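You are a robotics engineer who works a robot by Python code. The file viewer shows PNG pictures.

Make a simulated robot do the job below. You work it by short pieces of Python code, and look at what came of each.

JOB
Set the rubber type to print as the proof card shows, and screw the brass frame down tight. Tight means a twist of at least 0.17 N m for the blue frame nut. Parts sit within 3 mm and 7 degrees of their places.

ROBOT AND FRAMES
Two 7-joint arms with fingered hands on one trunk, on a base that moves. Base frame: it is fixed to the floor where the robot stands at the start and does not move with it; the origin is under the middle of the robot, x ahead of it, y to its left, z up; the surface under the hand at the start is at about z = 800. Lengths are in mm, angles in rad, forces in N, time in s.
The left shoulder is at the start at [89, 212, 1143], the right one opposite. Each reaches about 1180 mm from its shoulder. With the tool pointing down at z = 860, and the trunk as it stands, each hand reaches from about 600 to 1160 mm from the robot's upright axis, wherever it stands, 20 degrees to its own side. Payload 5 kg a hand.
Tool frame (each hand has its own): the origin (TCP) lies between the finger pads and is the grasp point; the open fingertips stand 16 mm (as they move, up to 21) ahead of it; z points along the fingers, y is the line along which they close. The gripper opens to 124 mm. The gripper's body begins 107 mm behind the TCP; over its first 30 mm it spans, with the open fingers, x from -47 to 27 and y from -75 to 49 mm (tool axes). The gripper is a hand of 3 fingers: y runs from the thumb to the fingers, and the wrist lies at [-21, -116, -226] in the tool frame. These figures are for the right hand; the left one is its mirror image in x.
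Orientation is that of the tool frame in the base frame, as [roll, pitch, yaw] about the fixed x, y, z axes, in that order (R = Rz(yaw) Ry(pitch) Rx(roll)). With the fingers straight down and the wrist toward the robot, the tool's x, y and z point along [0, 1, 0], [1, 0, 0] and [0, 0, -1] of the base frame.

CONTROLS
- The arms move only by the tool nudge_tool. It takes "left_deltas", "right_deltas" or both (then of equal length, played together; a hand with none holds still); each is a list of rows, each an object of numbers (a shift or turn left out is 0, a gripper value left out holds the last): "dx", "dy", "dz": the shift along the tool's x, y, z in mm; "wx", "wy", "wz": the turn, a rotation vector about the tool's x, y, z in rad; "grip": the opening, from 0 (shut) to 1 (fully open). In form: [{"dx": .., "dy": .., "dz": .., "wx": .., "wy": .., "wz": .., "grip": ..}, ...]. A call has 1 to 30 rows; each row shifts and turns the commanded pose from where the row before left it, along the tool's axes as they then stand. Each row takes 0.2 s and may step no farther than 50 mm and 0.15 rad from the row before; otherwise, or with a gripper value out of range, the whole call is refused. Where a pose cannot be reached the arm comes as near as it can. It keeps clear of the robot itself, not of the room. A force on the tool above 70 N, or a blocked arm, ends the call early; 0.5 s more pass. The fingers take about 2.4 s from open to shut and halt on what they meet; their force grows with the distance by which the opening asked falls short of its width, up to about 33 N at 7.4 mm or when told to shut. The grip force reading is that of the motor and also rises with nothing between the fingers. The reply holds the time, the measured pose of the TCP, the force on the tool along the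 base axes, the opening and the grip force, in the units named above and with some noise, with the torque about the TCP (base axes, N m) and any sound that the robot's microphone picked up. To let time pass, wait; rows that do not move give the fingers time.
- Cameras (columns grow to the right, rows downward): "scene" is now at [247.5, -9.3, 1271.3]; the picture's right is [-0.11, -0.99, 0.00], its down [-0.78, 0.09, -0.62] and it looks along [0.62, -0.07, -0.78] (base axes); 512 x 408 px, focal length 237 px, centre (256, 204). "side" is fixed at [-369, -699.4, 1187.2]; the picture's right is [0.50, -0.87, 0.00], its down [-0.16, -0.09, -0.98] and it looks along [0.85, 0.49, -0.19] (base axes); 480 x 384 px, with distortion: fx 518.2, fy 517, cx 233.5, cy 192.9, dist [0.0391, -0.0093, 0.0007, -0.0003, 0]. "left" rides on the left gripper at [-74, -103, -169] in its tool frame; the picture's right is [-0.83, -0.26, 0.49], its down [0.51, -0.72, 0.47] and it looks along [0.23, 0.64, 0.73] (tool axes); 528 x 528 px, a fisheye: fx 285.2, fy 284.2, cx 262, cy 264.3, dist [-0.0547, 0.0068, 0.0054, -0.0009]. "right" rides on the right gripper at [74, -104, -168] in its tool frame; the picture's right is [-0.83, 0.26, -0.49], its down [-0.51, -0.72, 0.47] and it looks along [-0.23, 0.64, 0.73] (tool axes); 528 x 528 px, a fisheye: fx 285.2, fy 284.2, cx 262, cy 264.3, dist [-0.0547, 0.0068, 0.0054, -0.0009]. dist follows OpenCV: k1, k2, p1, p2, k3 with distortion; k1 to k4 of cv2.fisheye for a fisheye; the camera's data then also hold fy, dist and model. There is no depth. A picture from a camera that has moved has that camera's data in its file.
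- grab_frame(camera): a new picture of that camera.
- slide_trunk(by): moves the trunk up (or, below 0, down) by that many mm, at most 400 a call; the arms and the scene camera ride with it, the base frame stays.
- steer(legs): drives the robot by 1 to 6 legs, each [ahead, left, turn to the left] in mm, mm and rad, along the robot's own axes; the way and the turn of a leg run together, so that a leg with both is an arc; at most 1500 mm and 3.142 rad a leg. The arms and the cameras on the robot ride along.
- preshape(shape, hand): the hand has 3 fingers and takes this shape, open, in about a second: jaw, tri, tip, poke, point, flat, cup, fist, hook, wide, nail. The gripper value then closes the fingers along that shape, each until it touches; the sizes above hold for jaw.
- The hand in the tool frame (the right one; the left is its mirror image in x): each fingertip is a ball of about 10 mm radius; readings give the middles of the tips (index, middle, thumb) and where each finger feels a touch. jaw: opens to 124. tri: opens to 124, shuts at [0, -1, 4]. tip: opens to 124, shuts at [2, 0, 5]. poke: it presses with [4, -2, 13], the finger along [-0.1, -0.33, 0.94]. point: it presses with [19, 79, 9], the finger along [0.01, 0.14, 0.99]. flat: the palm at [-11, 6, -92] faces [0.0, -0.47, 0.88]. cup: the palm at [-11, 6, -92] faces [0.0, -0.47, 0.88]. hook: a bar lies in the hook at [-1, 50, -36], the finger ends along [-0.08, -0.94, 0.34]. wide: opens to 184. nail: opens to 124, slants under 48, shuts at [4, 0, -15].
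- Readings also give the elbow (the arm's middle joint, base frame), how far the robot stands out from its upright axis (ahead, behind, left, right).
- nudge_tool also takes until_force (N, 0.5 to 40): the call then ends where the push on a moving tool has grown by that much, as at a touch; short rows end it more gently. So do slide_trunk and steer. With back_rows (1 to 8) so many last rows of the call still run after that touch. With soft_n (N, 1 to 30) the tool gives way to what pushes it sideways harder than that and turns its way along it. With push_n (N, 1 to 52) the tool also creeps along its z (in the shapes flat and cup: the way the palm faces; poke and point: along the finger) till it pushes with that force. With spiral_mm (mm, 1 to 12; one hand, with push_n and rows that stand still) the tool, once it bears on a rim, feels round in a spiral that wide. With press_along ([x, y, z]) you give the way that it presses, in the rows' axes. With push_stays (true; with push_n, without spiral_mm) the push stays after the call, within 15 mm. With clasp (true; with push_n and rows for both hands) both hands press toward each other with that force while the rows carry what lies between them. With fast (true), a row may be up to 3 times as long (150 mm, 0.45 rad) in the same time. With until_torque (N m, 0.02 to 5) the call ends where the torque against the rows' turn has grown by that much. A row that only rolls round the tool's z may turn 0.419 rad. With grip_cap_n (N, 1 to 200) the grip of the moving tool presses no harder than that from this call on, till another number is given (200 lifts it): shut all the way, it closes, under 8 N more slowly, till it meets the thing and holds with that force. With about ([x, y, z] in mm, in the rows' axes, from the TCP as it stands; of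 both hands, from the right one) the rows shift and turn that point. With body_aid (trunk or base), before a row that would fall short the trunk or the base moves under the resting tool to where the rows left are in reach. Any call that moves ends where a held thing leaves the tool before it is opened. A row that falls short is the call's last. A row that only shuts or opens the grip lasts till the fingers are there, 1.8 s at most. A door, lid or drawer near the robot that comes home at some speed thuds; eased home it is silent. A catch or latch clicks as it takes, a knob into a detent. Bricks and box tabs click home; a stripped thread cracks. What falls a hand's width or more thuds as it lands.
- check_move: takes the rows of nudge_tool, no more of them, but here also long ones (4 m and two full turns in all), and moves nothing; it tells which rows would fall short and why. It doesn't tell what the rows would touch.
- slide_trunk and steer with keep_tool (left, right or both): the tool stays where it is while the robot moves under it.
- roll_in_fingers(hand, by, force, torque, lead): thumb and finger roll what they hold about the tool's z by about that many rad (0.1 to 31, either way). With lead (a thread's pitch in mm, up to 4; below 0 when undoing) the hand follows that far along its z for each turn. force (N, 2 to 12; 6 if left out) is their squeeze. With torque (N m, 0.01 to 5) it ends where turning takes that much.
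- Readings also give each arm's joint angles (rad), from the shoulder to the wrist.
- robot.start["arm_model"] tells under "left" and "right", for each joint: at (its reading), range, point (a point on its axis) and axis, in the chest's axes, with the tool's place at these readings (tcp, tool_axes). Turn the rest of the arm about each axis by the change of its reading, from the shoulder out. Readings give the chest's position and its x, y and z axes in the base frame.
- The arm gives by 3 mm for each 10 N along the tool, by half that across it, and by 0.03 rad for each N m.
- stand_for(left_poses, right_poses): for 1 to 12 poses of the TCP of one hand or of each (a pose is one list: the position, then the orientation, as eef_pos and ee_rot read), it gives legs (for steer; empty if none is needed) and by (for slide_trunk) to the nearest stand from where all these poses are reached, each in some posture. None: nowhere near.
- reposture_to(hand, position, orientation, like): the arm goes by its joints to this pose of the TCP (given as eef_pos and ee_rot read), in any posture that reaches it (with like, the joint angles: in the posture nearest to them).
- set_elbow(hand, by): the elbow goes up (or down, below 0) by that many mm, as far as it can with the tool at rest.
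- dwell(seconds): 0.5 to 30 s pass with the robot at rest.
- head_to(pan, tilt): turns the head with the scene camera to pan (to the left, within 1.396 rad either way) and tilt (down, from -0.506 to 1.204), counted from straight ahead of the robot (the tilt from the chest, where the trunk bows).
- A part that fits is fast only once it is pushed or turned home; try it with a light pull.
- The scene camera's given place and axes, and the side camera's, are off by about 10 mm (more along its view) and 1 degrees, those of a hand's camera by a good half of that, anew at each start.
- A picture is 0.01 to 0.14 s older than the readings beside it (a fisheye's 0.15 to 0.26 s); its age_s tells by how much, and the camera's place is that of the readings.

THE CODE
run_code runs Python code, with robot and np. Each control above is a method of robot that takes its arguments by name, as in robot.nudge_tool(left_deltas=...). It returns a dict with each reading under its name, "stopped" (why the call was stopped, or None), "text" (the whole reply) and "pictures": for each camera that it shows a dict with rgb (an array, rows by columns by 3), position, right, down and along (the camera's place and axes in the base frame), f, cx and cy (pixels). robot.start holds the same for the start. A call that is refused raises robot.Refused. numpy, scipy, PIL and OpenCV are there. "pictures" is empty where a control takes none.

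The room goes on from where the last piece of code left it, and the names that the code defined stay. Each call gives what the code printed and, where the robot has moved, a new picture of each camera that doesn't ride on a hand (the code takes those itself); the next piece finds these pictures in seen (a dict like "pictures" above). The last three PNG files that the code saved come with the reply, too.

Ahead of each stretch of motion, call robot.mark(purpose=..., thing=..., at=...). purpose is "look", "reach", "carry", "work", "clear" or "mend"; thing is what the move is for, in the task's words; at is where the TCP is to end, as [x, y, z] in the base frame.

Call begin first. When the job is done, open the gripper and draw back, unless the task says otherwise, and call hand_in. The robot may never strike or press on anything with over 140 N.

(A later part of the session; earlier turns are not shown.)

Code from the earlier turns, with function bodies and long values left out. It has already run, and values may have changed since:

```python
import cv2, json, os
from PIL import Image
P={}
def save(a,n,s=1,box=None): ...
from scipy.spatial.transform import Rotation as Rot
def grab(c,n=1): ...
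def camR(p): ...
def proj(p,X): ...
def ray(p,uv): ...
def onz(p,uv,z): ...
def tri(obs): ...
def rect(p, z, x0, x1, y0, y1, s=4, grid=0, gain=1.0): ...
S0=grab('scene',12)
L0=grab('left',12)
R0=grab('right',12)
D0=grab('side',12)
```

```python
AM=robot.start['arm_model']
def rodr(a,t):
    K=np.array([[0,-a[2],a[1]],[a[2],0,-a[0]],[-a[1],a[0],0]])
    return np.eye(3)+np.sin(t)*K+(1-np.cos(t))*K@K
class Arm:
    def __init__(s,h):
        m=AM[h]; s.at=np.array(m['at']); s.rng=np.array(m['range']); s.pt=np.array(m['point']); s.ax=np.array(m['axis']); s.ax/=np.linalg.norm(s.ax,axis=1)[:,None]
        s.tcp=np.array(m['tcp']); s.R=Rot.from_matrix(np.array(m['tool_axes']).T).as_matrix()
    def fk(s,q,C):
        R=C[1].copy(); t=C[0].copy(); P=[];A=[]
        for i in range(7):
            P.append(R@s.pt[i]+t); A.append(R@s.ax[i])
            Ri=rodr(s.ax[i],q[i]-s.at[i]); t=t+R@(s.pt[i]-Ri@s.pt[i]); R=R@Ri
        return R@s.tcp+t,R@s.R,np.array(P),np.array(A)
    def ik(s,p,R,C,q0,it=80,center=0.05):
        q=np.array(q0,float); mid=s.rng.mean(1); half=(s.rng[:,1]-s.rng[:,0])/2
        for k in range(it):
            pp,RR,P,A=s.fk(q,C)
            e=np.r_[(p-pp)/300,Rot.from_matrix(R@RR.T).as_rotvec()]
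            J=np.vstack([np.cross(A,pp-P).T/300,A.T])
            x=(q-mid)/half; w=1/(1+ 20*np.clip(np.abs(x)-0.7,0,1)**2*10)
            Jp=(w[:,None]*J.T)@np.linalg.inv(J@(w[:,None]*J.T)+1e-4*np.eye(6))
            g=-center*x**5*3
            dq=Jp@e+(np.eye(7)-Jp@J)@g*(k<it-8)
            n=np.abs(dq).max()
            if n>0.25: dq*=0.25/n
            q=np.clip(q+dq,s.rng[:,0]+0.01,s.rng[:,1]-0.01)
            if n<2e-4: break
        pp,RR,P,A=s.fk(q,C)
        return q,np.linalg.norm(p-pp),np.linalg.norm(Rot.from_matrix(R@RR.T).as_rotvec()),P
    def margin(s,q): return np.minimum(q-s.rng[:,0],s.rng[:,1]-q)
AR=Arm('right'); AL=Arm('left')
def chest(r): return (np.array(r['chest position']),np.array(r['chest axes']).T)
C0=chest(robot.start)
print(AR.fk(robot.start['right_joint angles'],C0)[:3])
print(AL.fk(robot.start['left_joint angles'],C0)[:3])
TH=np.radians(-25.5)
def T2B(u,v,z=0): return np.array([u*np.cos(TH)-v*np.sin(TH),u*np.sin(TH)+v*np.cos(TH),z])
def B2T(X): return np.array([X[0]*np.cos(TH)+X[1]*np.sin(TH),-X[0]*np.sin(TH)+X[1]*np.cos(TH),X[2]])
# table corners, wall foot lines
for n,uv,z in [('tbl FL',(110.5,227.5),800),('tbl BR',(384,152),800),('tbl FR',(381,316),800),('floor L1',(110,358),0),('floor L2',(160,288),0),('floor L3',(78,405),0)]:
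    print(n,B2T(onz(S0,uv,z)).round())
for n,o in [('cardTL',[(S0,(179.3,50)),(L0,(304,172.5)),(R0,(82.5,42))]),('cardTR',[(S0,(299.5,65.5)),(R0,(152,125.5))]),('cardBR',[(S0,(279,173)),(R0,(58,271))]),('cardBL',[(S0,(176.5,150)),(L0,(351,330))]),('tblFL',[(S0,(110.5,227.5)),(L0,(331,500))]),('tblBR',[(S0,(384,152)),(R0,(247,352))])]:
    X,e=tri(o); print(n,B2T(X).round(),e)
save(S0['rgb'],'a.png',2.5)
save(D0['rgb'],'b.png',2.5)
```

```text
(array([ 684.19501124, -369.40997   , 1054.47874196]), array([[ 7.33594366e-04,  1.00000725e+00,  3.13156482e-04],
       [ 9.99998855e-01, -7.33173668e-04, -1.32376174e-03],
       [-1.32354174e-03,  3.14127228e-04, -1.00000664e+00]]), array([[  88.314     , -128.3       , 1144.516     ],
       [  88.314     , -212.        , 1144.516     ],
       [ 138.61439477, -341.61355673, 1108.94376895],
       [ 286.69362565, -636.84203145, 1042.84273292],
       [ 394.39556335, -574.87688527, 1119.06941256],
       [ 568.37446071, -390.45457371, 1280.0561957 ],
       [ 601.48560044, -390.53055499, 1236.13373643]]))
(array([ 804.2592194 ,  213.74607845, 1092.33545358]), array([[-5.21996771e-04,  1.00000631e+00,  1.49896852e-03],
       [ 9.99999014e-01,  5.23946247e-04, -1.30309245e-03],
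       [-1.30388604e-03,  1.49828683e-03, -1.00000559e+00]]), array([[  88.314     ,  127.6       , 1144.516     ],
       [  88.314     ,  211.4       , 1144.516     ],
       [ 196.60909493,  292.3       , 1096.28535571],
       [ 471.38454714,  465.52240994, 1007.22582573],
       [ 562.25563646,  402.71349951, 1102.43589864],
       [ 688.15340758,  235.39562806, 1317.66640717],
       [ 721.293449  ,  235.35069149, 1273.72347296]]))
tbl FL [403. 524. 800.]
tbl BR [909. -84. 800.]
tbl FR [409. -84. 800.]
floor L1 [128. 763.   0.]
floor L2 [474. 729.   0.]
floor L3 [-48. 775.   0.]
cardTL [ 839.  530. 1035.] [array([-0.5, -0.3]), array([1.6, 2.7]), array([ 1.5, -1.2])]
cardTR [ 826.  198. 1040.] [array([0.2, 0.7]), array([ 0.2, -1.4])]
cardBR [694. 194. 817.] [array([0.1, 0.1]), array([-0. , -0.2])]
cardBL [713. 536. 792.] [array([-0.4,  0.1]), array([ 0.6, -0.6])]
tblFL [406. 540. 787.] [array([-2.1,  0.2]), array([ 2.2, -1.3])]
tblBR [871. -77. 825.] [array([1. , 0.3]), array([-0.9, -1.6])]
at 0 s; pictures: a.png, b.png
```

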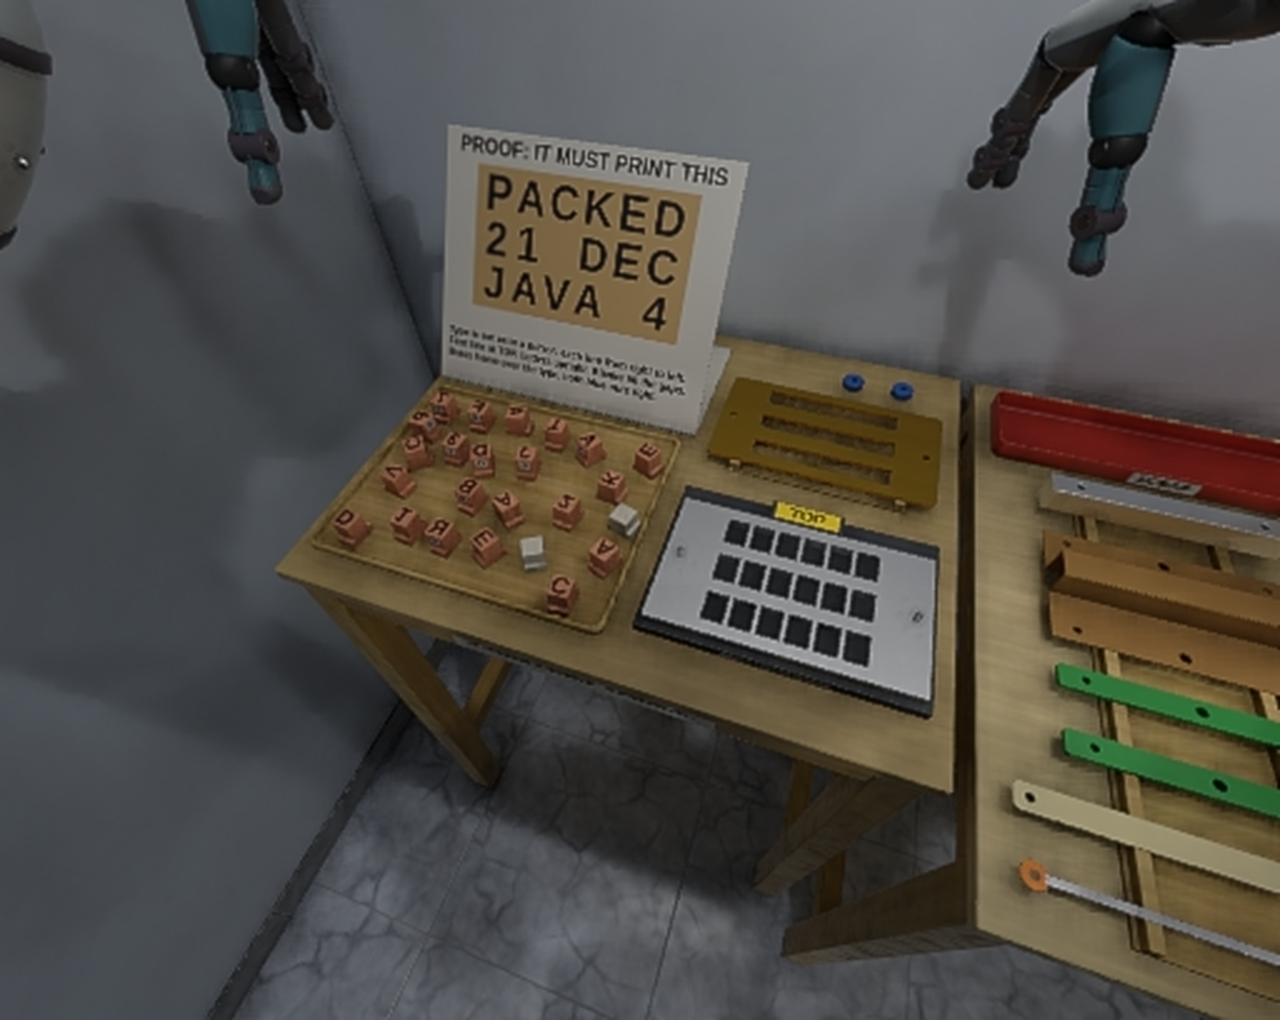

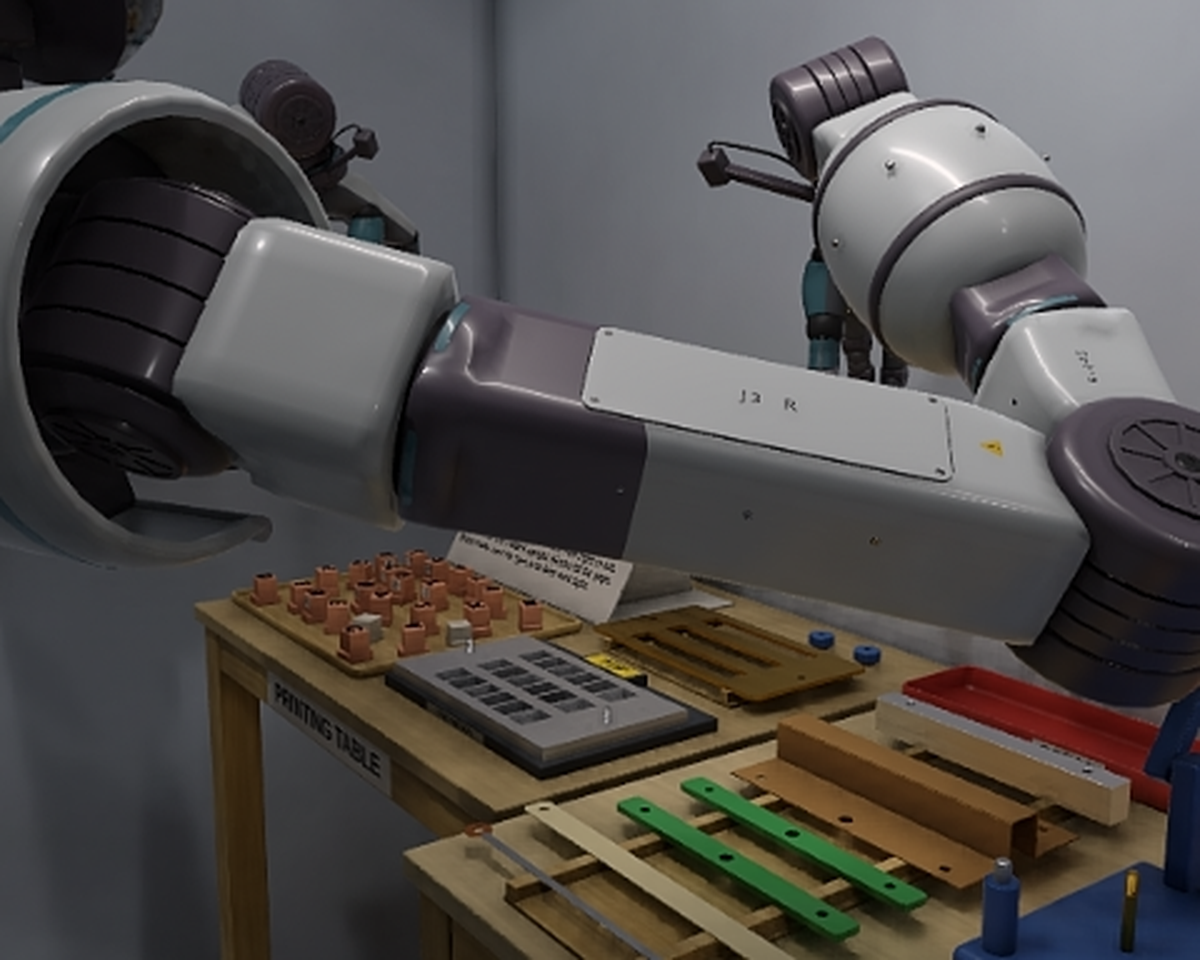

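```python
def Rz(a): return rodr(np.array([0,0,1.]),a)
def toolR(psi):  # psi: direction of tool y in the table frame (deg)
    a=np.radians(psi)+TH
    y=np.array([np.cos(a),np.sin(a),0]); z=np.array([0,0,-1.]); x=np.cross(y,z)
    return np.array([x,y,z]).T
def Ch(bu,bv,hd,dz=0,pitch=0.5815,cx=70):
    Rb=Rz(np.radians(hd)+TH)
    return (T2B(bu,bv,0)+Rb@np.array([cx,0,1155.5+dz]),Rb@rodr(np.array([0,1.,0]),pitch))
def follow(arm,C,q,way,stepmm=60,stepdeg=15):
    out=[]
    for a,b in zip(way[:-1],way[1:]):
        a=np.array(a,float);b=np.array(b,float)
        n=int(max(np.linalg.norm(b[:3]-a[:3])/stepmm,abs(b[3]-a[3])/stepdeg,1))+1
        for k in range(1,n+1):
            w=a+(b-a)*k/n
            q,ep,er,P=arm.ik(T2B(*w[:3]),toolR(w[3]),C,q,it=25)
            out.append((w,q,ep,er,arm.margin(q).min(),arm.margin(q).argmin(),B2T(P[3])))
    return out
qR=np.array(robot.start['right_joint angles'])
import time
t0=time.time()
way=[(600,100,900,0),(487,-7,835,0),(487,113,835,0),(610,490,835,84),(650,390,835,102),(560,490,835,80),(571,113,835,180),(571,-7,835,180),(487,-7,835,180),(487,113,835,180),(470,480,835,-5),(640,300,835,-30),(724,63,830,0),(830,-16,815,0)]
for dz in (0,110,220):
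  for bu,bv,hd in [(0,0,25.5),(-100,0,25.5),(-150,-100,25.5),(-50,-150,25.5),(-100,100,0),(0,-200,50)]:
    C=Ch(bu,bv,hd,dz)
    q=AR.ik(T2B(600,100,900),toolR(0),C,qR)[0]
    o=follow(AR,C,q,way,100,25)
    bad=[x for x in o if x[2]>2 or x[3]>0.01]
    w=min(o,key=lambda x:x[4])
    print(dz,bu,bv,hd,'bad',len(bad),'/',len(o),'minmargin %.2f j%d'%(w[4],w[5]),w[0].round(),'elbow minv %.0f minz %.0f'%(min(x[6][1] for x in o),min(x[6][2] for x in o)))
print(time.time()-t0)
```

```text
0 0 0 25.5 bad 20 / 39 minmargin 0.01 j3 [544.  46. 868.   0.] elbow minv -440 minz 777
0 -100 0 25.5 bad 19 / 39 minmargin 0.01 j3 [487.  -7. 835.   0.] elbow minv -459 minz 842
0 -150 -100 25.5 bad 19 / 39 minmargin 0.01 j6 [610. 490. 835.  84.] elbow minv -450 minz 891
0 -50 -150 25.5 bad 18 / 39 minmargin 0.01 j6 [610. 490. 835.  84.] elbow minv -445 minz 838
0 -100 100 0 bad 20 / 39 minmargin 0.01 j6 [610. 490. 835.  84.] elbow minv -459 minz 885
0 0 -200 50 bad 17 / 39 minmargin 0.01 j3 [487.  -7. 835.   0.] elbow minv -468 minz 783
110 0 0 25.5 bad 18 / 39 minmargin 0.01 j3 [544.  46. 868.   0.] elbow minv -418 minz 928
110 -100 0 25.5 bad 18 / 39 minmargin 0.01 j6 [610. 490. 835.  84.] elbow minv -438 minz 959
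110 -150 -100 25.5 bad 19 / 39 minmargin 0.01 j6 [610. 490. 835.  84.] elbow minv -428 minz 990
110 -50 -150 25.5 bad 18 / 39 minmargin 0.01 j6 [610. 490. 835.  84.] elbow minv -421 minz 956
110 -100 100 0 bad 20 / 39 minmargin 0.01 j6 [610. 490. 835.  84.] elbow minv -444 minz 988
110 0 -200 50 bad 16 / 39 minmargin 0.01 j3 [487.  -7. 835.   0.] elbow minv -439 minz 931
220 0 0 25.5 bad 15 / 39 minmargin 0.01 j4 [487.  -7. 835.   0.] elbow minv -384 minz 1170
220 -100 0 25.5 bad 19 / 39 minmargin 0.01 j4 [487.  -7. 835.   0.] elbow minv -397 minz 1078
220 -150 -100 25.5 bad 19 / 39 minmargin 0.01 j6 [610. 490. 835.  84.] elbow minv -394 minz 1099
220 -50 -150 25.5 bad 18 / 39 minmargin 0.01 j6 [610. 490. 835.  84.] elbow minv -386 minz 1080
220 -100 100 0 bad 19 / 39 minmargin 0.01 j6 [610. 490. 835.  84.] elbow minv -420 minz 1089
220 0 -200 50 bad 15 / 39 minmargin 0.01 j6 [630. 440. 835.  93.] elbow minv -396 minz 1077
12.375765323638916
at 0 s; pictures: none, as the robot has not moved
```

```python
qF=qR.copy(); qF[4]+=np.pi; qF[5]*=-1; qF[6]+=np.pi
print(AR.fk(qF,C0)[0])
qL=np.array(robot.start['left_joint angles'])
def sweep(arm,C,q0,u,v,z=835):
    q,ep,er,P=arm.ik(T2B(u,v,z),toolR(0),C,q0,it=60)
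    res=[]
    if ep>2 or er>0.01: return 'x'
    for sg in (-1,1):
        qq=q.copy(); last=0
        for psi in range(0,300,15):
            qq,ep,er,P=arm.ik(T2B(u,v,z),toolR(sg*psi),C,qq,it=25)
            if ep>2 or er>0.01 or arm.margin(qq).min()<0.04: break
            last=sg*psi
        res.append((last,int(arm.margin(qq).argmin())+1))
    return res
for dz in (0,220):
  for bu,bv,hd in [(0,0,25.5),(-150,0,25.5),(-150,100,0),(-300,100,0)]:
    C=Ch(bu,bv,hd,dz)
    print(dz,bu,bv,hd)
    for nm,arm,q0 in [('R',AR,qR),('RF',AR,qF),('L',AL,qL)]:
        print('   ',nm,sweep(arm,C,q0,529,53),sweep(arm,C,q0,560,370))
```

```text
[ 684.13725711 -369.26717293 1054.42276585]
0 0 0 25.5
    R x [(-255, 3), (90, 7)]
    RF x [(-60, 7), (270, 7)]
    L [(-240, 7), (75, 7)] [(-210, 7), (105, 7)]
0 -150 0 25.5
    R [(-285, 7), (60, 7)] [(-270, 3), (75, 7)]
    RF [(-60, 7), (255, 7)] [(-90, 7), (240, 7)]
    L [(-210, 7), (105, 7)] [(-180, 7), (135, 7)]
0 -150 100 0
    R [(-285, 7), (60, 7)] [(-75, 2), (60, 7)]
    RF [(-90, 7), (240, 7)] [(-75, 2), (180, 2)]
    L [(-240, 7), (90, 7)] [(-210, 7), (105, 7)]
0 -300 100 0
    R [(-285, 7), (45, 7)] [(-45, 2), (45, 7)]
    RF [(-120, 7), (195, 7)] [(-45, 2), (105, 2)]
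    L [(-195, 7), (120, 7)] [(-180, 7), (135, 7)]
220 0 0 25.5
    R [(-285, 4), (0, 5)] [(-285, 5), (90, 3)]
    RF [(-75, 2), (285, 7)] [(-60, 7), (255, 7)]
    L [(-240, 7), (75, 2)] [(-210, 7), (120, 2)]
220 -150 0 25.5
    R [(-285, 7), (75, 3)] [(-285, 3), (75, 7)]
    RF [(-75, 7), (255, 7)] [(-90, 7), (225, 7)]
    L [(-210, 7), (75, 2)] [(-165, 7), (120, 2)]
220 -150 100 0
    R [(-285, 7), (60, 3)] [(-60, 2), (60, 7)]
    RF [(-90, 7), (225, 7)] [(-60, 2), (150, 2)]
    L [(-225, 7), (75, 2)] [(-210, 7), (120, 2)]
220 -300 100 0
    R [(-150, 4), (45, 7)] [(-30, 2), (45, 7)]
    RF [(-120, 7), (165, 6)] [(-30, 2), (75, 2)]
    L [(-135, 4), (90, 6)] [(-120, 4), (150, 6)]
at 0 s; pictures: none, as the robot has not moved
```

```python
def vline(obs):
    A=[];b=[]
    for p,uv in obs:
        d=ray(p,uv); n=np.array([-d[1],d[0]]); n/=np.linalg.norm(n); A.append(n); b.append(n@p['position'][:2])
    X=np.linalg.lstsq(np.array(A),np.array(b),rcond=None)[0]
    return B2T([X[0],X[1],0]),np.array(A)@X-np.array(b)
print(vline([(D0,(197,60)),(L0,(57,45)),(L0,(200,187)),(S0,(150,85)),(S0,(170,140)),(R0,(86,30))]))
picks=[('D2',462,487,-185),('V',532,478,-100),('4',649,398,-78),('P',613,497,84),('C2',461,253,-165),('E1',637,240,-105),('2',546,294,-185),('A3',511,233,-190)]
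for dz in (0,150):
  for bu,bv,hd in [(0,0,25.5),(-100,0,25.5),(-150,-100,25.5),(-100,0,0),(-150,0,10),(-100,-100,10)]:
    C=Ch(bu,bv,hd,dz)
    q0=AL.ik(T2B(529,53,860),toolR(0),C,qL)[0]
    s=''
    for nm,u,v,a in picks:
        o=follow(AL,C,q0,[(529,53,860,0),(u,v,860,a)],100,20)
        s+=' %s:%d m%.2f e(%d,%d)'%(nm,sum(x[2]>2 for x in o),min(x[4] for x in o),max(x[6][1] for x in o),min(x[6][2] for x in o))
    print(dz,bu,bv,hd,s)
```

```text
(array([891.07652528, 719.21730379,   0.        ]), array([-16.69110981,  -0.09695625,  -1.1545509 ,   2.17983472,
         6.39188052,   9.87967966]))
0 0 0 25.5  D2:0 m0.21 e(660,1037) V:0 m0.22 e(679,1045) 4:0 m0.29 e(651,1043) P:0 m0.25 e(630,1168) C2:0 m0.22 e(625,1025) E1:0 m0.28 e(608,1026) 2:0 m0.24 e(614,1027) A3:0 m0.24 e(606,1025)
0 -100 0 25.5  D2:0 m0.17 e(616,1025) V:0 m0.44 e(640,1033) 4:0 m0.56 e(602,1041) P:0 m0.41 e(584,1119) C2:0 m0.35 e(583,1018) E1:0 m0.48 e(562,1025) 2:0 m0.20 e(573,1019) A3:0 m0.25 e(567,1018)
0 -150 -100 25.5  D2:1 m0.01 e(521,1022) V:0 m0.33 e(535,1028) 4:0 m0.45 e(505,1034) P:0 m0.45 e(505,1059) C2:0 m0.27 e(501,1018) E1:0 m0.39 e(481,1023) 2:0 m0.11 e(490,1019) A3:0 m0.16 e(488,1017)
0 -100 0 0  D2:0 m0.12 e(650,1071) V:0 m0.21 e(670,1089) 4:0 m0.29 e(641,1069) P:0 m0.24 e(627,1140) C2:0 m0.21 e(619,1049) E1:0 m0.27 e(601,1046) 2:0 m0.24 e(609,1044) A3:0 m0.23 e(601,1041)
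0 -150 0 10  D2:0 m0.15 e(621,1037) V:0 m0.44 e(645,1046) 4:0 m0.52 e(605,1046) P:0 m0.38 e(590,1115) C2:0 m0.35 e(588,1028) E1:0 m0.49 e(567,1029) 2:0 m0.20 e(577,1027) A3:0 m0.24 e(571,1025)
0 -100 -100 10  D2:0 m0.08 e(567,1052) V:0 m0.31 e(579,1060) 4:0 m0.40 e(557,1054) P:0 m0.32 e(550,1086) C2:0 m0.29 e(548,1040) E1:0 m0.35 e(530,1034) 2:0 m0.19 e(540,1036) A3:0 m0.23 e(537,1034)
150 0 0 25.5  D2:0 m0.30 e(645,1094) V:0 m0.33 e(665,1100) 4:0 m0.40 e(636,1112) P:0 m0.35 e(628,1132) C2:0 m0.33 e(611,1088) E1:0 m0.38 e(592,1094) 2:0 m0.35 e(600,1091) A3:0 m0.35 e(592,1089)
150 -100 0 25.5  D2:0 m0.19 e(597,1057) V:0 m0.49 e(619,1061) 4:0 m0.65 e(578,1071) P:0 m0.44 e(579,1069) C2:0 m0.42 e(564,1053) E1:0 m0.53 e(540,1058) 2:0 m0.27 e(552,1055) A3:0 m0.30 e(546,1054)
150 -150 -100 25.5  D2:1 m0.01 e(489,1021) V:0 m0.38 e(502,1025) 4:0 m0.25 e(466,1036) P:0 m0.46 e(476,1005) C2:0 m0.34 e(468,1018) E1:0 m0.42 e(440,1022) 2:0 m0.08 e(457,1020) A3:0 m0.20 e(454,1019)
150 -100 0 0  D2:0 m0.28 e(638,1109) V:0 m0.32 e(659,1118) 4:0 m0.40 e(627,1127) P:0 m0.35 e(617,1119) C2:0 m0.32 e(606,1101) E1:0 m0.38 e(587,1105) 2:0 m0.34 e(596,1103) A3:0 m0.34 e(588,1101)
150 -150 0 10  D2:0 m0.19 e(603,1064) V:0 m0.50 e(627,1069) 4:0 m0.62 e(583,1077) P:0 m0.44 e(582,1072) C2:0 m0.42 e(571,1059) E1:0 m0.54 e(546,1063) 2:0 m0.28 e(558,1061) A3:0 m0.31 e(552,1059)
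150 -100 -100 10  D2:0 m0.06 e(547,1056) V:0 m0.42 e(559,1064) 4:0 m0.50 e(531,1071) P:0 m0.42 e(536,1042) C2:0 m0.40 e(527,1048) E1:0 m0.46 e(505,1050) 2:0 m0.27 e(517,1048) A3:0 m0.31 e(513,1047)
at 0 s; pictures: none, as the robot has not moved
```

```python
robot.mark(purpose='look',thing='room beside the right elbow',at=[684,-368,1053])
r=robot.head_to(pan=-1.25,tilt=0.45)
print(r['text'])
S1=grab('scene',4)
save(S1['rgb'],'a.png',2.5)
print(B2T(onz(D0,(470,352),830)),B2T(onz(D0,(400,380),830)))
```

```text
t: 1.8
left_eef_pos: [804.8, 215.2, 1089.5]
left_ee_rot: [-3.141, 0.0, 1.571]
left_contact_force: [0.1, 0.0, 0.7]
left_torque: [0.0, 0.03, 0.02]
left_finger_gap: 123.5
left_finger_force: 0.1
left_shape: jaw
left_fingertips: [[-8.9, 71.7, 4.1], [15.8, 70.4, 4.4], [0.9, -72.0, 1.7]]
left_joint angles: [1.733, 0.599, -0.555, 1.812, 0.792, -1.895, 0.63]
left_elbow: [472.4, 465.5, 1005.7]
right_eef_pos: [684.1, -368.4, 1053.1]
right_ee_rot: [-3.141, -0.001, 1.571]
right_contact_force: [-1.4, 0.0, 0.3]
right_torque: [-0.03, -0.03, 0.02]
right_finger_gap: 123.6
right_finger_force: 0.1
right_shape: jaw
right_fingertips: [[9.5, 71.7, 4.3], [-16.6, 72.2, 5.7], [0.5, -71.8, 2.1]]
right_joint angles: [1.536, 1.127, -0.489, 2.077, -2.011, 1.651, -2.478]
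right_elbow: [285.9, -639.9, 1041.8]
trunk travel left (down, up): [-335.0, 229.0]
robot x, y, heading: [2.5, 1.6, -0.004]
stands out: [900.0, 288.0, 561.0, 732.0]
chest position: [71.6, -0.3, 1155.5]
chest axes: [[0.8357, 0.0, -0.5492], [0.0, 1.0, 0.0], [0.5492, 0.0, 0.8357]]
head pan, tilt: [-1.25, 0.449]
[ 625.80786776 -423.14599462  830.        ] [ 485.00577159 -414.82292744  830.        ]
at 2 s; pictures: scene, side, a.png
```

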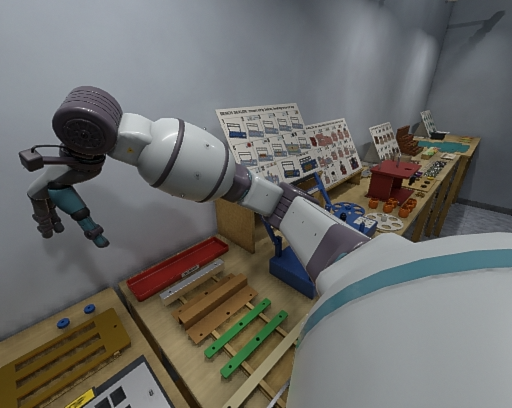

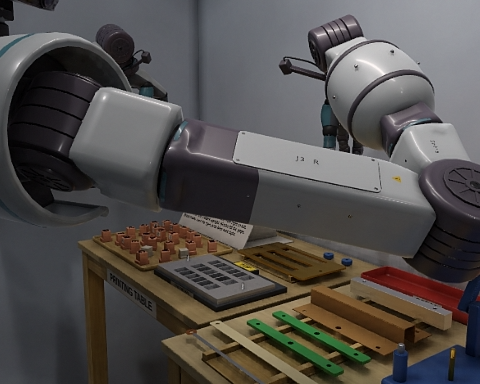

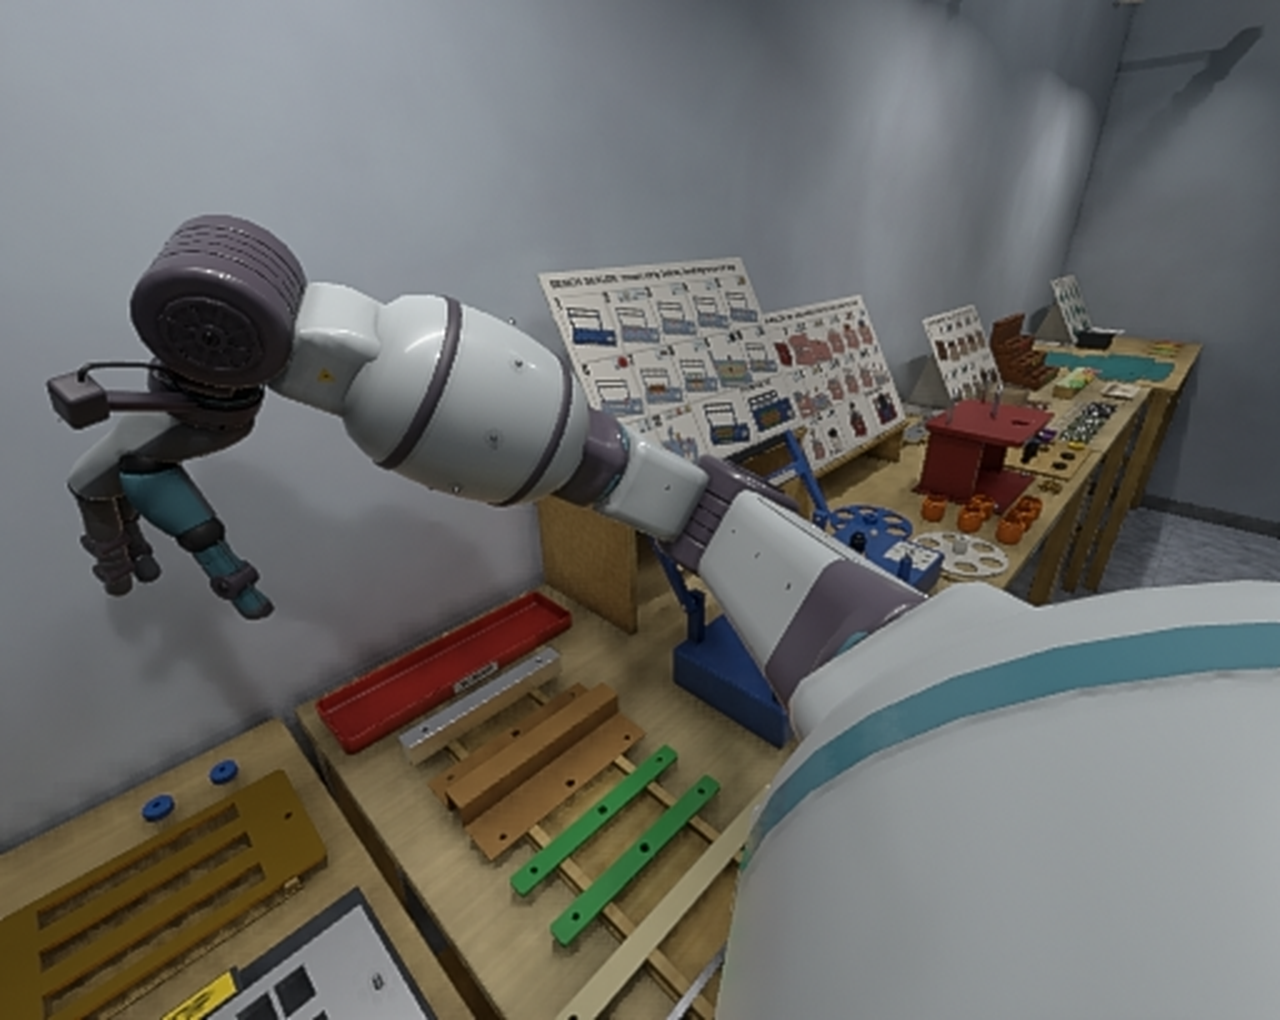

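```python
picks=[('D2',462,487,-185),('1',483,434,-183),('V',532,478,-100),('4',649,398,-78),('P',613,497,84),('C2',461,253,-165),('2',546,294,-185),('A3',511,233,-190),('nut',830,-16,0),('near',487,113,0),('nearR',487,-7,0),('stud',529,-51,0)]
for dz in (0,100):
  for bx,by in [(-60,-30),(-100,0),(-100,-30),(-140,0)]:
    bu,bv,_=B2T([bx,by,0])
    C=Ch(bu,bv,25.5,dz)
    q0=AL.ik(T2B(529,53,860),toolR(0),C,qL)[0]
    s=''
    for nm,u,v,a in picks:
        o=follow(AL,C,q0,[(529,53,860,0),(u,v,835,a)],100,20)
        w=min(o,key=lambda x:x[4])
        s+=' %s:%.2f/j%d,%d'%(nm,w[4],w[5]+1,max(x[6][1] for x in o))
    print(dz,bx,by,s)
```

```text
0 -60 -30  D2:0.17/j7,603 1:0.21/j6,595 V:0.31/j4,618 4:0.40/j4,593 P:0.33/j4,580 C2:0.30/j4,578 2:0.25/j6,570 A3:0.29/j6,565 nut:0.33/j2,467 near:0.20/j4,553 nearR:0.26/j4,479 stud:0.35/j4,457
0 -100 0  D2:0.13/j7,590 1:0.19/j6,581 V:0.43/j6,608 4:0.53/j4,578 P:0.42/j6,566 C2:0.36/j6,564 2:0.21/j6,554 A3:0.25/j6,550 nut:0.22/j2,452 near:0.32/j4,543 nearR:0.39/j4,471 stud:0.48/j4,448
0 -100 -30  D2:0.10/j7,575 1:0.18/j6,568 V:0.41/j4,591 4:0.50/j4,565 P:0.42/j4,555 C2:0.35/j6,553 2:0.21/j6,544 A3:0.25/j6,540 nut:0.29/j2,449 near:0.28/j4,537 nearR:0.33/j4,469 stud:0.43/j4,446
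0 -140 0  D2:0.05/j7,561 1:0.14/j7,553 V:0.40/j6,578 4:0.52/j6,547 P:0.44/j6,539 C2:0.32/j6,537 2:0.16/j6,527 A3:0.21/j6,523 nut:0.16/j2,431 near:0.41/j4,525 nearR:0.46/j4,457 stud:0.52/j2,434
100 -60 -30  D2:0.17/j7,594 1:0.26/j6,585 V:0.37/j4,609 4:0.46/j4,582 P:0.39/j4,577 C2:0.36/j4,569 2:0.29/j6,560 A3:0.32/j6,556 nut:0.31/j2,455 near:0.27/j4,539 nearR:0.33/j4,472 stud:0.41/j4,450
100 -100 0  D2:0.13/j7,579 1:0.22/j7,570 V:0.47/j6,596 4:0.58/j4,566 P:0.45/j6,562 C2:0.40/j6,553 2:0.25/j6,544 A3:0.29/j6,539 nut:0.20/j2,436 near:0.39/j4,527 nearR:0.45/j4,460 stud:0.52/j2,436
100 -100 -30  D2:0.09/j7,564 1:0.19/j7,557 V:0.46/j6,580 4:0.55/j4,552 P:0.45/j6,551 C2:0.40/j6,542 2:0.25/j6,533 A3:0.29/j6,529 nut:0.27/j2,432 near:0.35/j4,518 nearR:0.40/j4,455 stud:0.49/j4,433
100 -140 0  D2:0.04/j7,548 1:0.13/j7,540 V:0.44/j6,564 4:0.57/j6,532 P:0.46/j6,532 C2:0.37/j6,524 2:0.21/j6,514 A3:0.25/j6,510 nut:0.12/j2,410 near:0.47/j4,504 nearR:0.53/j4,438 stud:0.53/j2,415
at 2 s; pictures: none, as the robot has not moved
```

```python
robot.mark(purpose='reach',thing='rubber type',at=[725,195,1089])
r=robot.steer(legs=[[-80,-20,0]])
print(r['text'])
r=robot.head_to(pan=-0.05,tilt=0.80)
ST=r
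print(r['text'])
S2=grab('scene',12); L1=grab('left',12); R1=grab('right',12)
save(L1['rgb'],'a.png',2); save(R1['rgb'],'b.png',2)
print(L1['r'])
```

```text
t: 3.5
left_eef_pos: [726.1, 194.4, 1088.7]
left_ee_rot: [-3.139, 0.0, 1.571]
left_contact_force: [0.9, 0.0, -0.3]
left_torque: [0.0, -0.02, 0.0]
left_finger_gap: 123.7
left_finger_force: 0.1
left_shape: jaw
left_fingertips: [[-8.9, 71.7, 4.1], [15.8, 70.4, 4.4], [0.9, -72.0, 1.7]]
left_joint angles: [1.733, 0.599, -0.557, 1.812, 0.792, -1.895, 0.63]
left_elbow: [393.3, 444.6, 1006.3]
right_eef_pos: [606.0, -388.2, 1053.0]
right_ee_rot: [-3.141, -0.001, 1.571]
right_contact_force: [0.6, 0.0, -0.5]
right_torque: [0.0, 0.07, 0.01]
right_finger_gap: 123.7
right_finger_force: 0.1
right_shape: jaw
right_fingertips: [[9.5, 71.7, 4.3], [-16.6, 72.2, 5.7], [0.5, -71.8, 2.1]]
right_joint angles: [1.536, 1.127, -0.489, 2.077, -2.011, 1.649, -2.478]
right_elbow: [209.6, -654.0, 1042.5]
trunk travel left (down, up): [-335.0, 229.0]
robot x, y, heading: [-76.4, -19.0, 0.003]
stands out: [901.0, 287.0, 561.0, 732.0]
chest position: [-5.0, -19.1, 1154.4]
chest axes: [[0.8351, 0.0001, -0.5501], [-0.0002, 1.0, -0.0002], [0.5501, 0.0003, 0.8351]]
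head pan, tilt: [-1.25, 0.449]
t: 5.3
left_eef_pos: [724.7, 195.5, 1089.5]
left_ee_rot: [-3.141, 0.0, 1.571]
left_contact_force: [-1.3, -0.9, -0.6]
left_torque: [-0.03, -0.01, 0.01]
left_finger_gap: 123.7
left_finger_force: 0.0
left_shape: jaw
left_fingertips: [[-8.9, 71.7, 4.1], [15.8, 70.4, 4.4], [0.9, -72.0, 1.7]]
left_joint angles: [1.733, 0.599, -0.555, 1.812, 0.792, -1.895, 0.63]
left_elbow: [393.3, 444.6, 1006.3]
right_eef_pos: [606.5, -389.4, 1051.5]
right_ee_rot: [-3.141, -0.001, 1.571]
right_contact_force: [-0.1, 0.5, -0.6]
right_torque: [0.01, 0.0, 0.03]
right_finger_gap: 123.7
right_finger_force: 0.1
right_shape: jaw
right_fingertips: [[9.5, 71.7, 4.3], [-16.6, 72.2, 5.7], [0.5, -71.8, 2.1]]
right_joint angles: [1.536, 1.127, -0.489, 2.077, -2.011, 1.651, -2.478]
right_elbow: [209.6, -654.0, 1042.5]
trunk travel left (down, up): [-335.0, 229.0]
robot x, y, heading: [-76.6, -19.0, 0.003]
stands out: [900.0, 288.0, 561.0, 732.0]
chest position: [-6.5, -19.9, 1153.1]
chest axes: [[0.8357, 0.0001, -0.5492], [-0.0002, 1.0, 0.0], [0.5492, 0.0001, 0.8357]]
head pan, tilt: [-0.049, 0.799]
{'stopped': None, 'text': 'taken', 'taken': ''}
at 5 s; pictures: scene, side, a.png, b.png
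```

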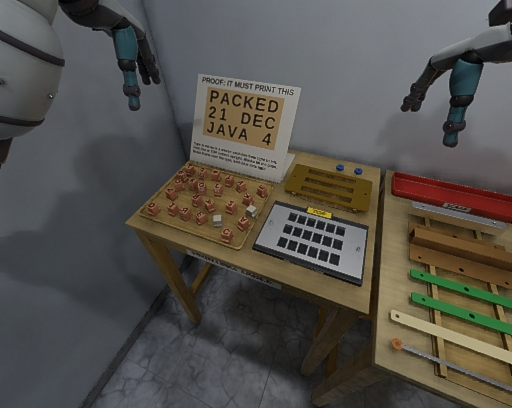

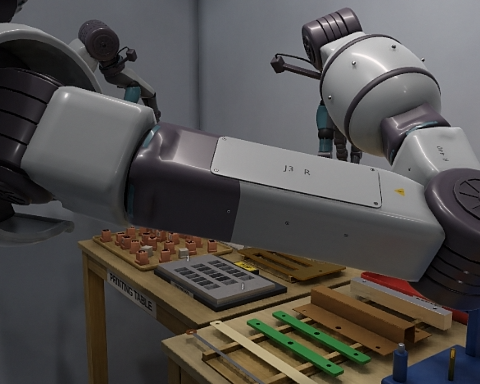

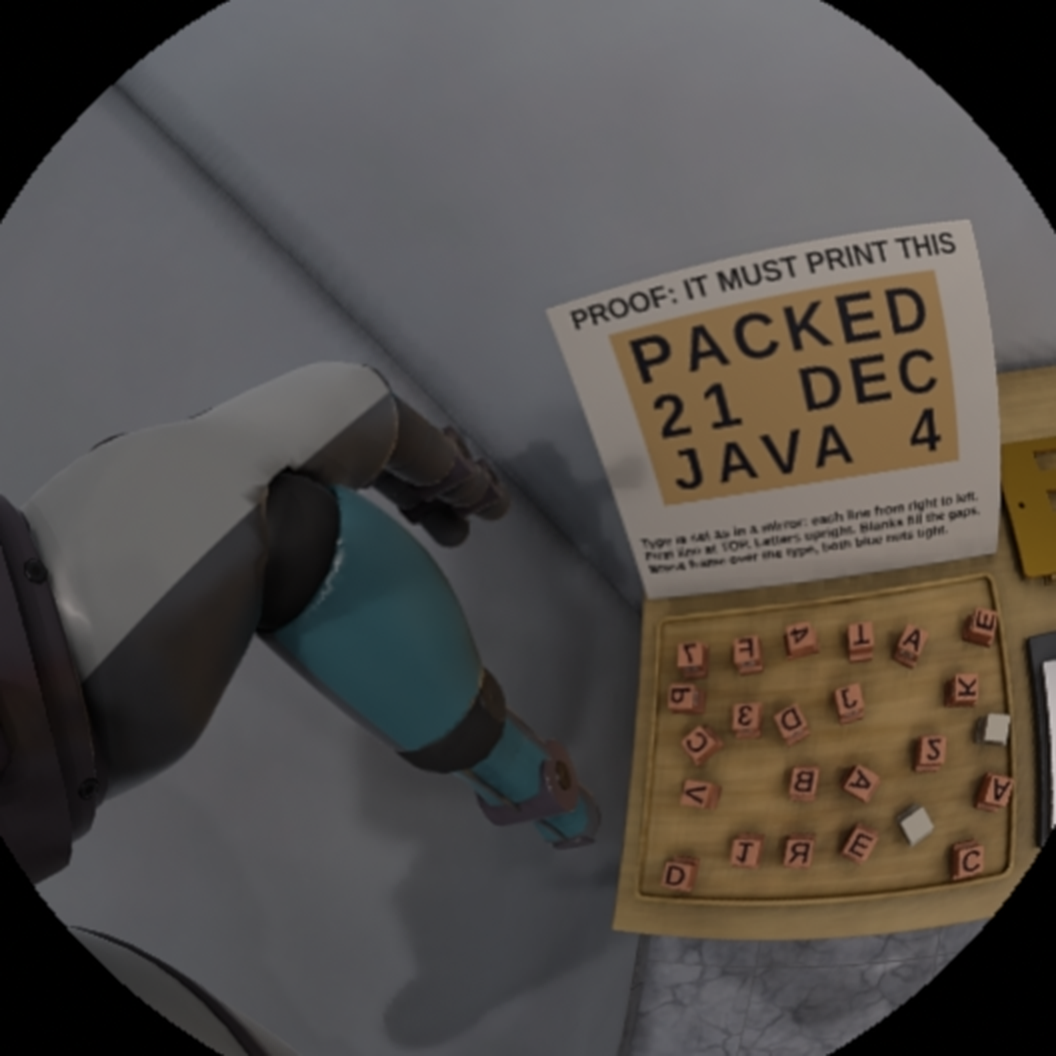

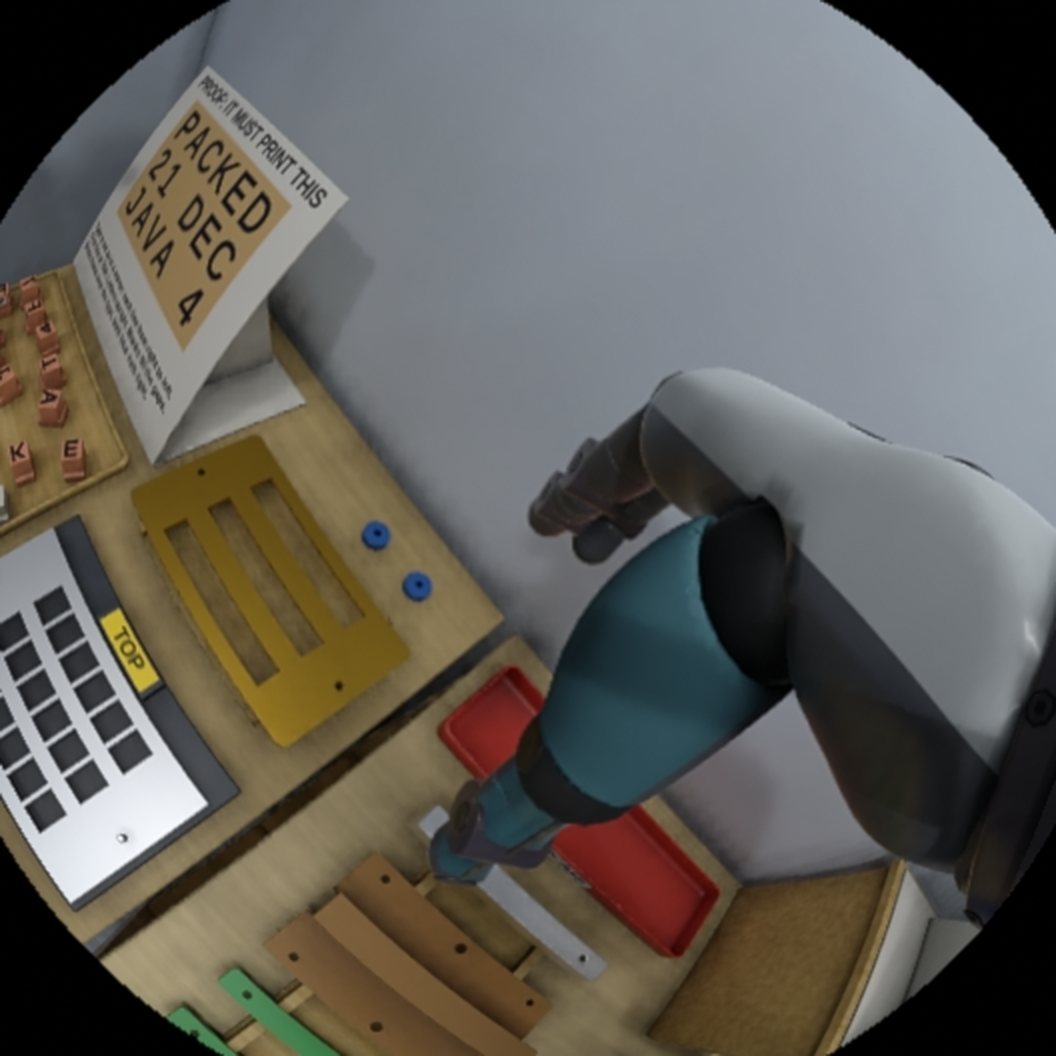

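```python
def rectT(p,z,u0,u1,v0,v1,s=4,grid=0,gain=1.0,raw=False):
    us=u1-(np.arange(int((u1-u0)*s))+0.5)/s; vs=v1-(np.arange(int((v1-v0)*s))+0.5)/s
    V,U=np.meshgrid(vs,us)
    X=np.stack([U*np.cos(TH)-V*np.sin(TH),U*np.sin(TH)+V*np.cos(TH),np.full_like(U,z)],-1)
    uv=proj(p,X).astype(np.float32)
    im=cv2.remap(p['f32'].astype(np.float32),uv[...,0],uv[...,1],cv2.INTER_CUBIC)
    if raw: return im
    im=np.clip(im*gain,0,255).astype(np.uint8).copy()
    if grid:
        for x in np.arange(np.ceil(u0/grid)*grid,u1,grid):
            r=int((u1-x)*s); cv2.line(im,(0,r),(12,r),(0,255,0),1); cv2.putText(im,str(int(x)),(14,r+4),0,0.4,(0,255,0),1)
            for y in np.arange(np.ceil(v0/grid)*grid,v1,grid):
                c=int((v1-y)*s); cv2.circle(im,(c,r),1,(0,255,0),-1)
        for y in np.arange(np.ceil(v0/grid)*grid,v1,grid):
            c=int((v1-y)*s); cv2.line(im,(c,0),(c,12),(0,255,0),1); cv2.putText(im,str(int(y)),(c-12,24),0,0.4,(0,255,0),1)
    return im
save(rectT(L1,832,410,700,190,550,4,20,1.8),'a.png')
save(rectT(S0,832,410,700,190,550,4,20,1.3),'b.png')
for p in (L0,L1): print(p['position'],p['right'],p['along'])
for i in range(4):
    p=grab('left'); print(p['position'],p['right'],p['along'])
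```

```text
[ 700.6  140.6 1258.1] [-0.2623 -0.8302 -0.4919] [ 0.6399  0.2318 -0.7326]
[ 622.1  120.8 1259.4] [-0.2601 -0.8304 -0.4926] [ 0.6408  0.2333 -0.7314]
[ 622.1  120.8 1259.4] [-0.2601 -0.8304 -0.4926] [ 0.6408  0.2333 -0.7314]
[ 622.1  120.8 1259.4] [-0.2601 -0.8304 -0.4926] [ 0.6408  0.2333 -0.7314]
[ 622.1  120.8 1259.4] [-0.2601 -0.8304 -0.4926] [ 0.6408  0.2333 -0.7314]
[ 622.1  120.8 1259.4] [-0.2601 -0.8304 -0.4926] [ 0.6408  0.2333 -0.7314]
at 5 s; pictures: a.png, b.png
```

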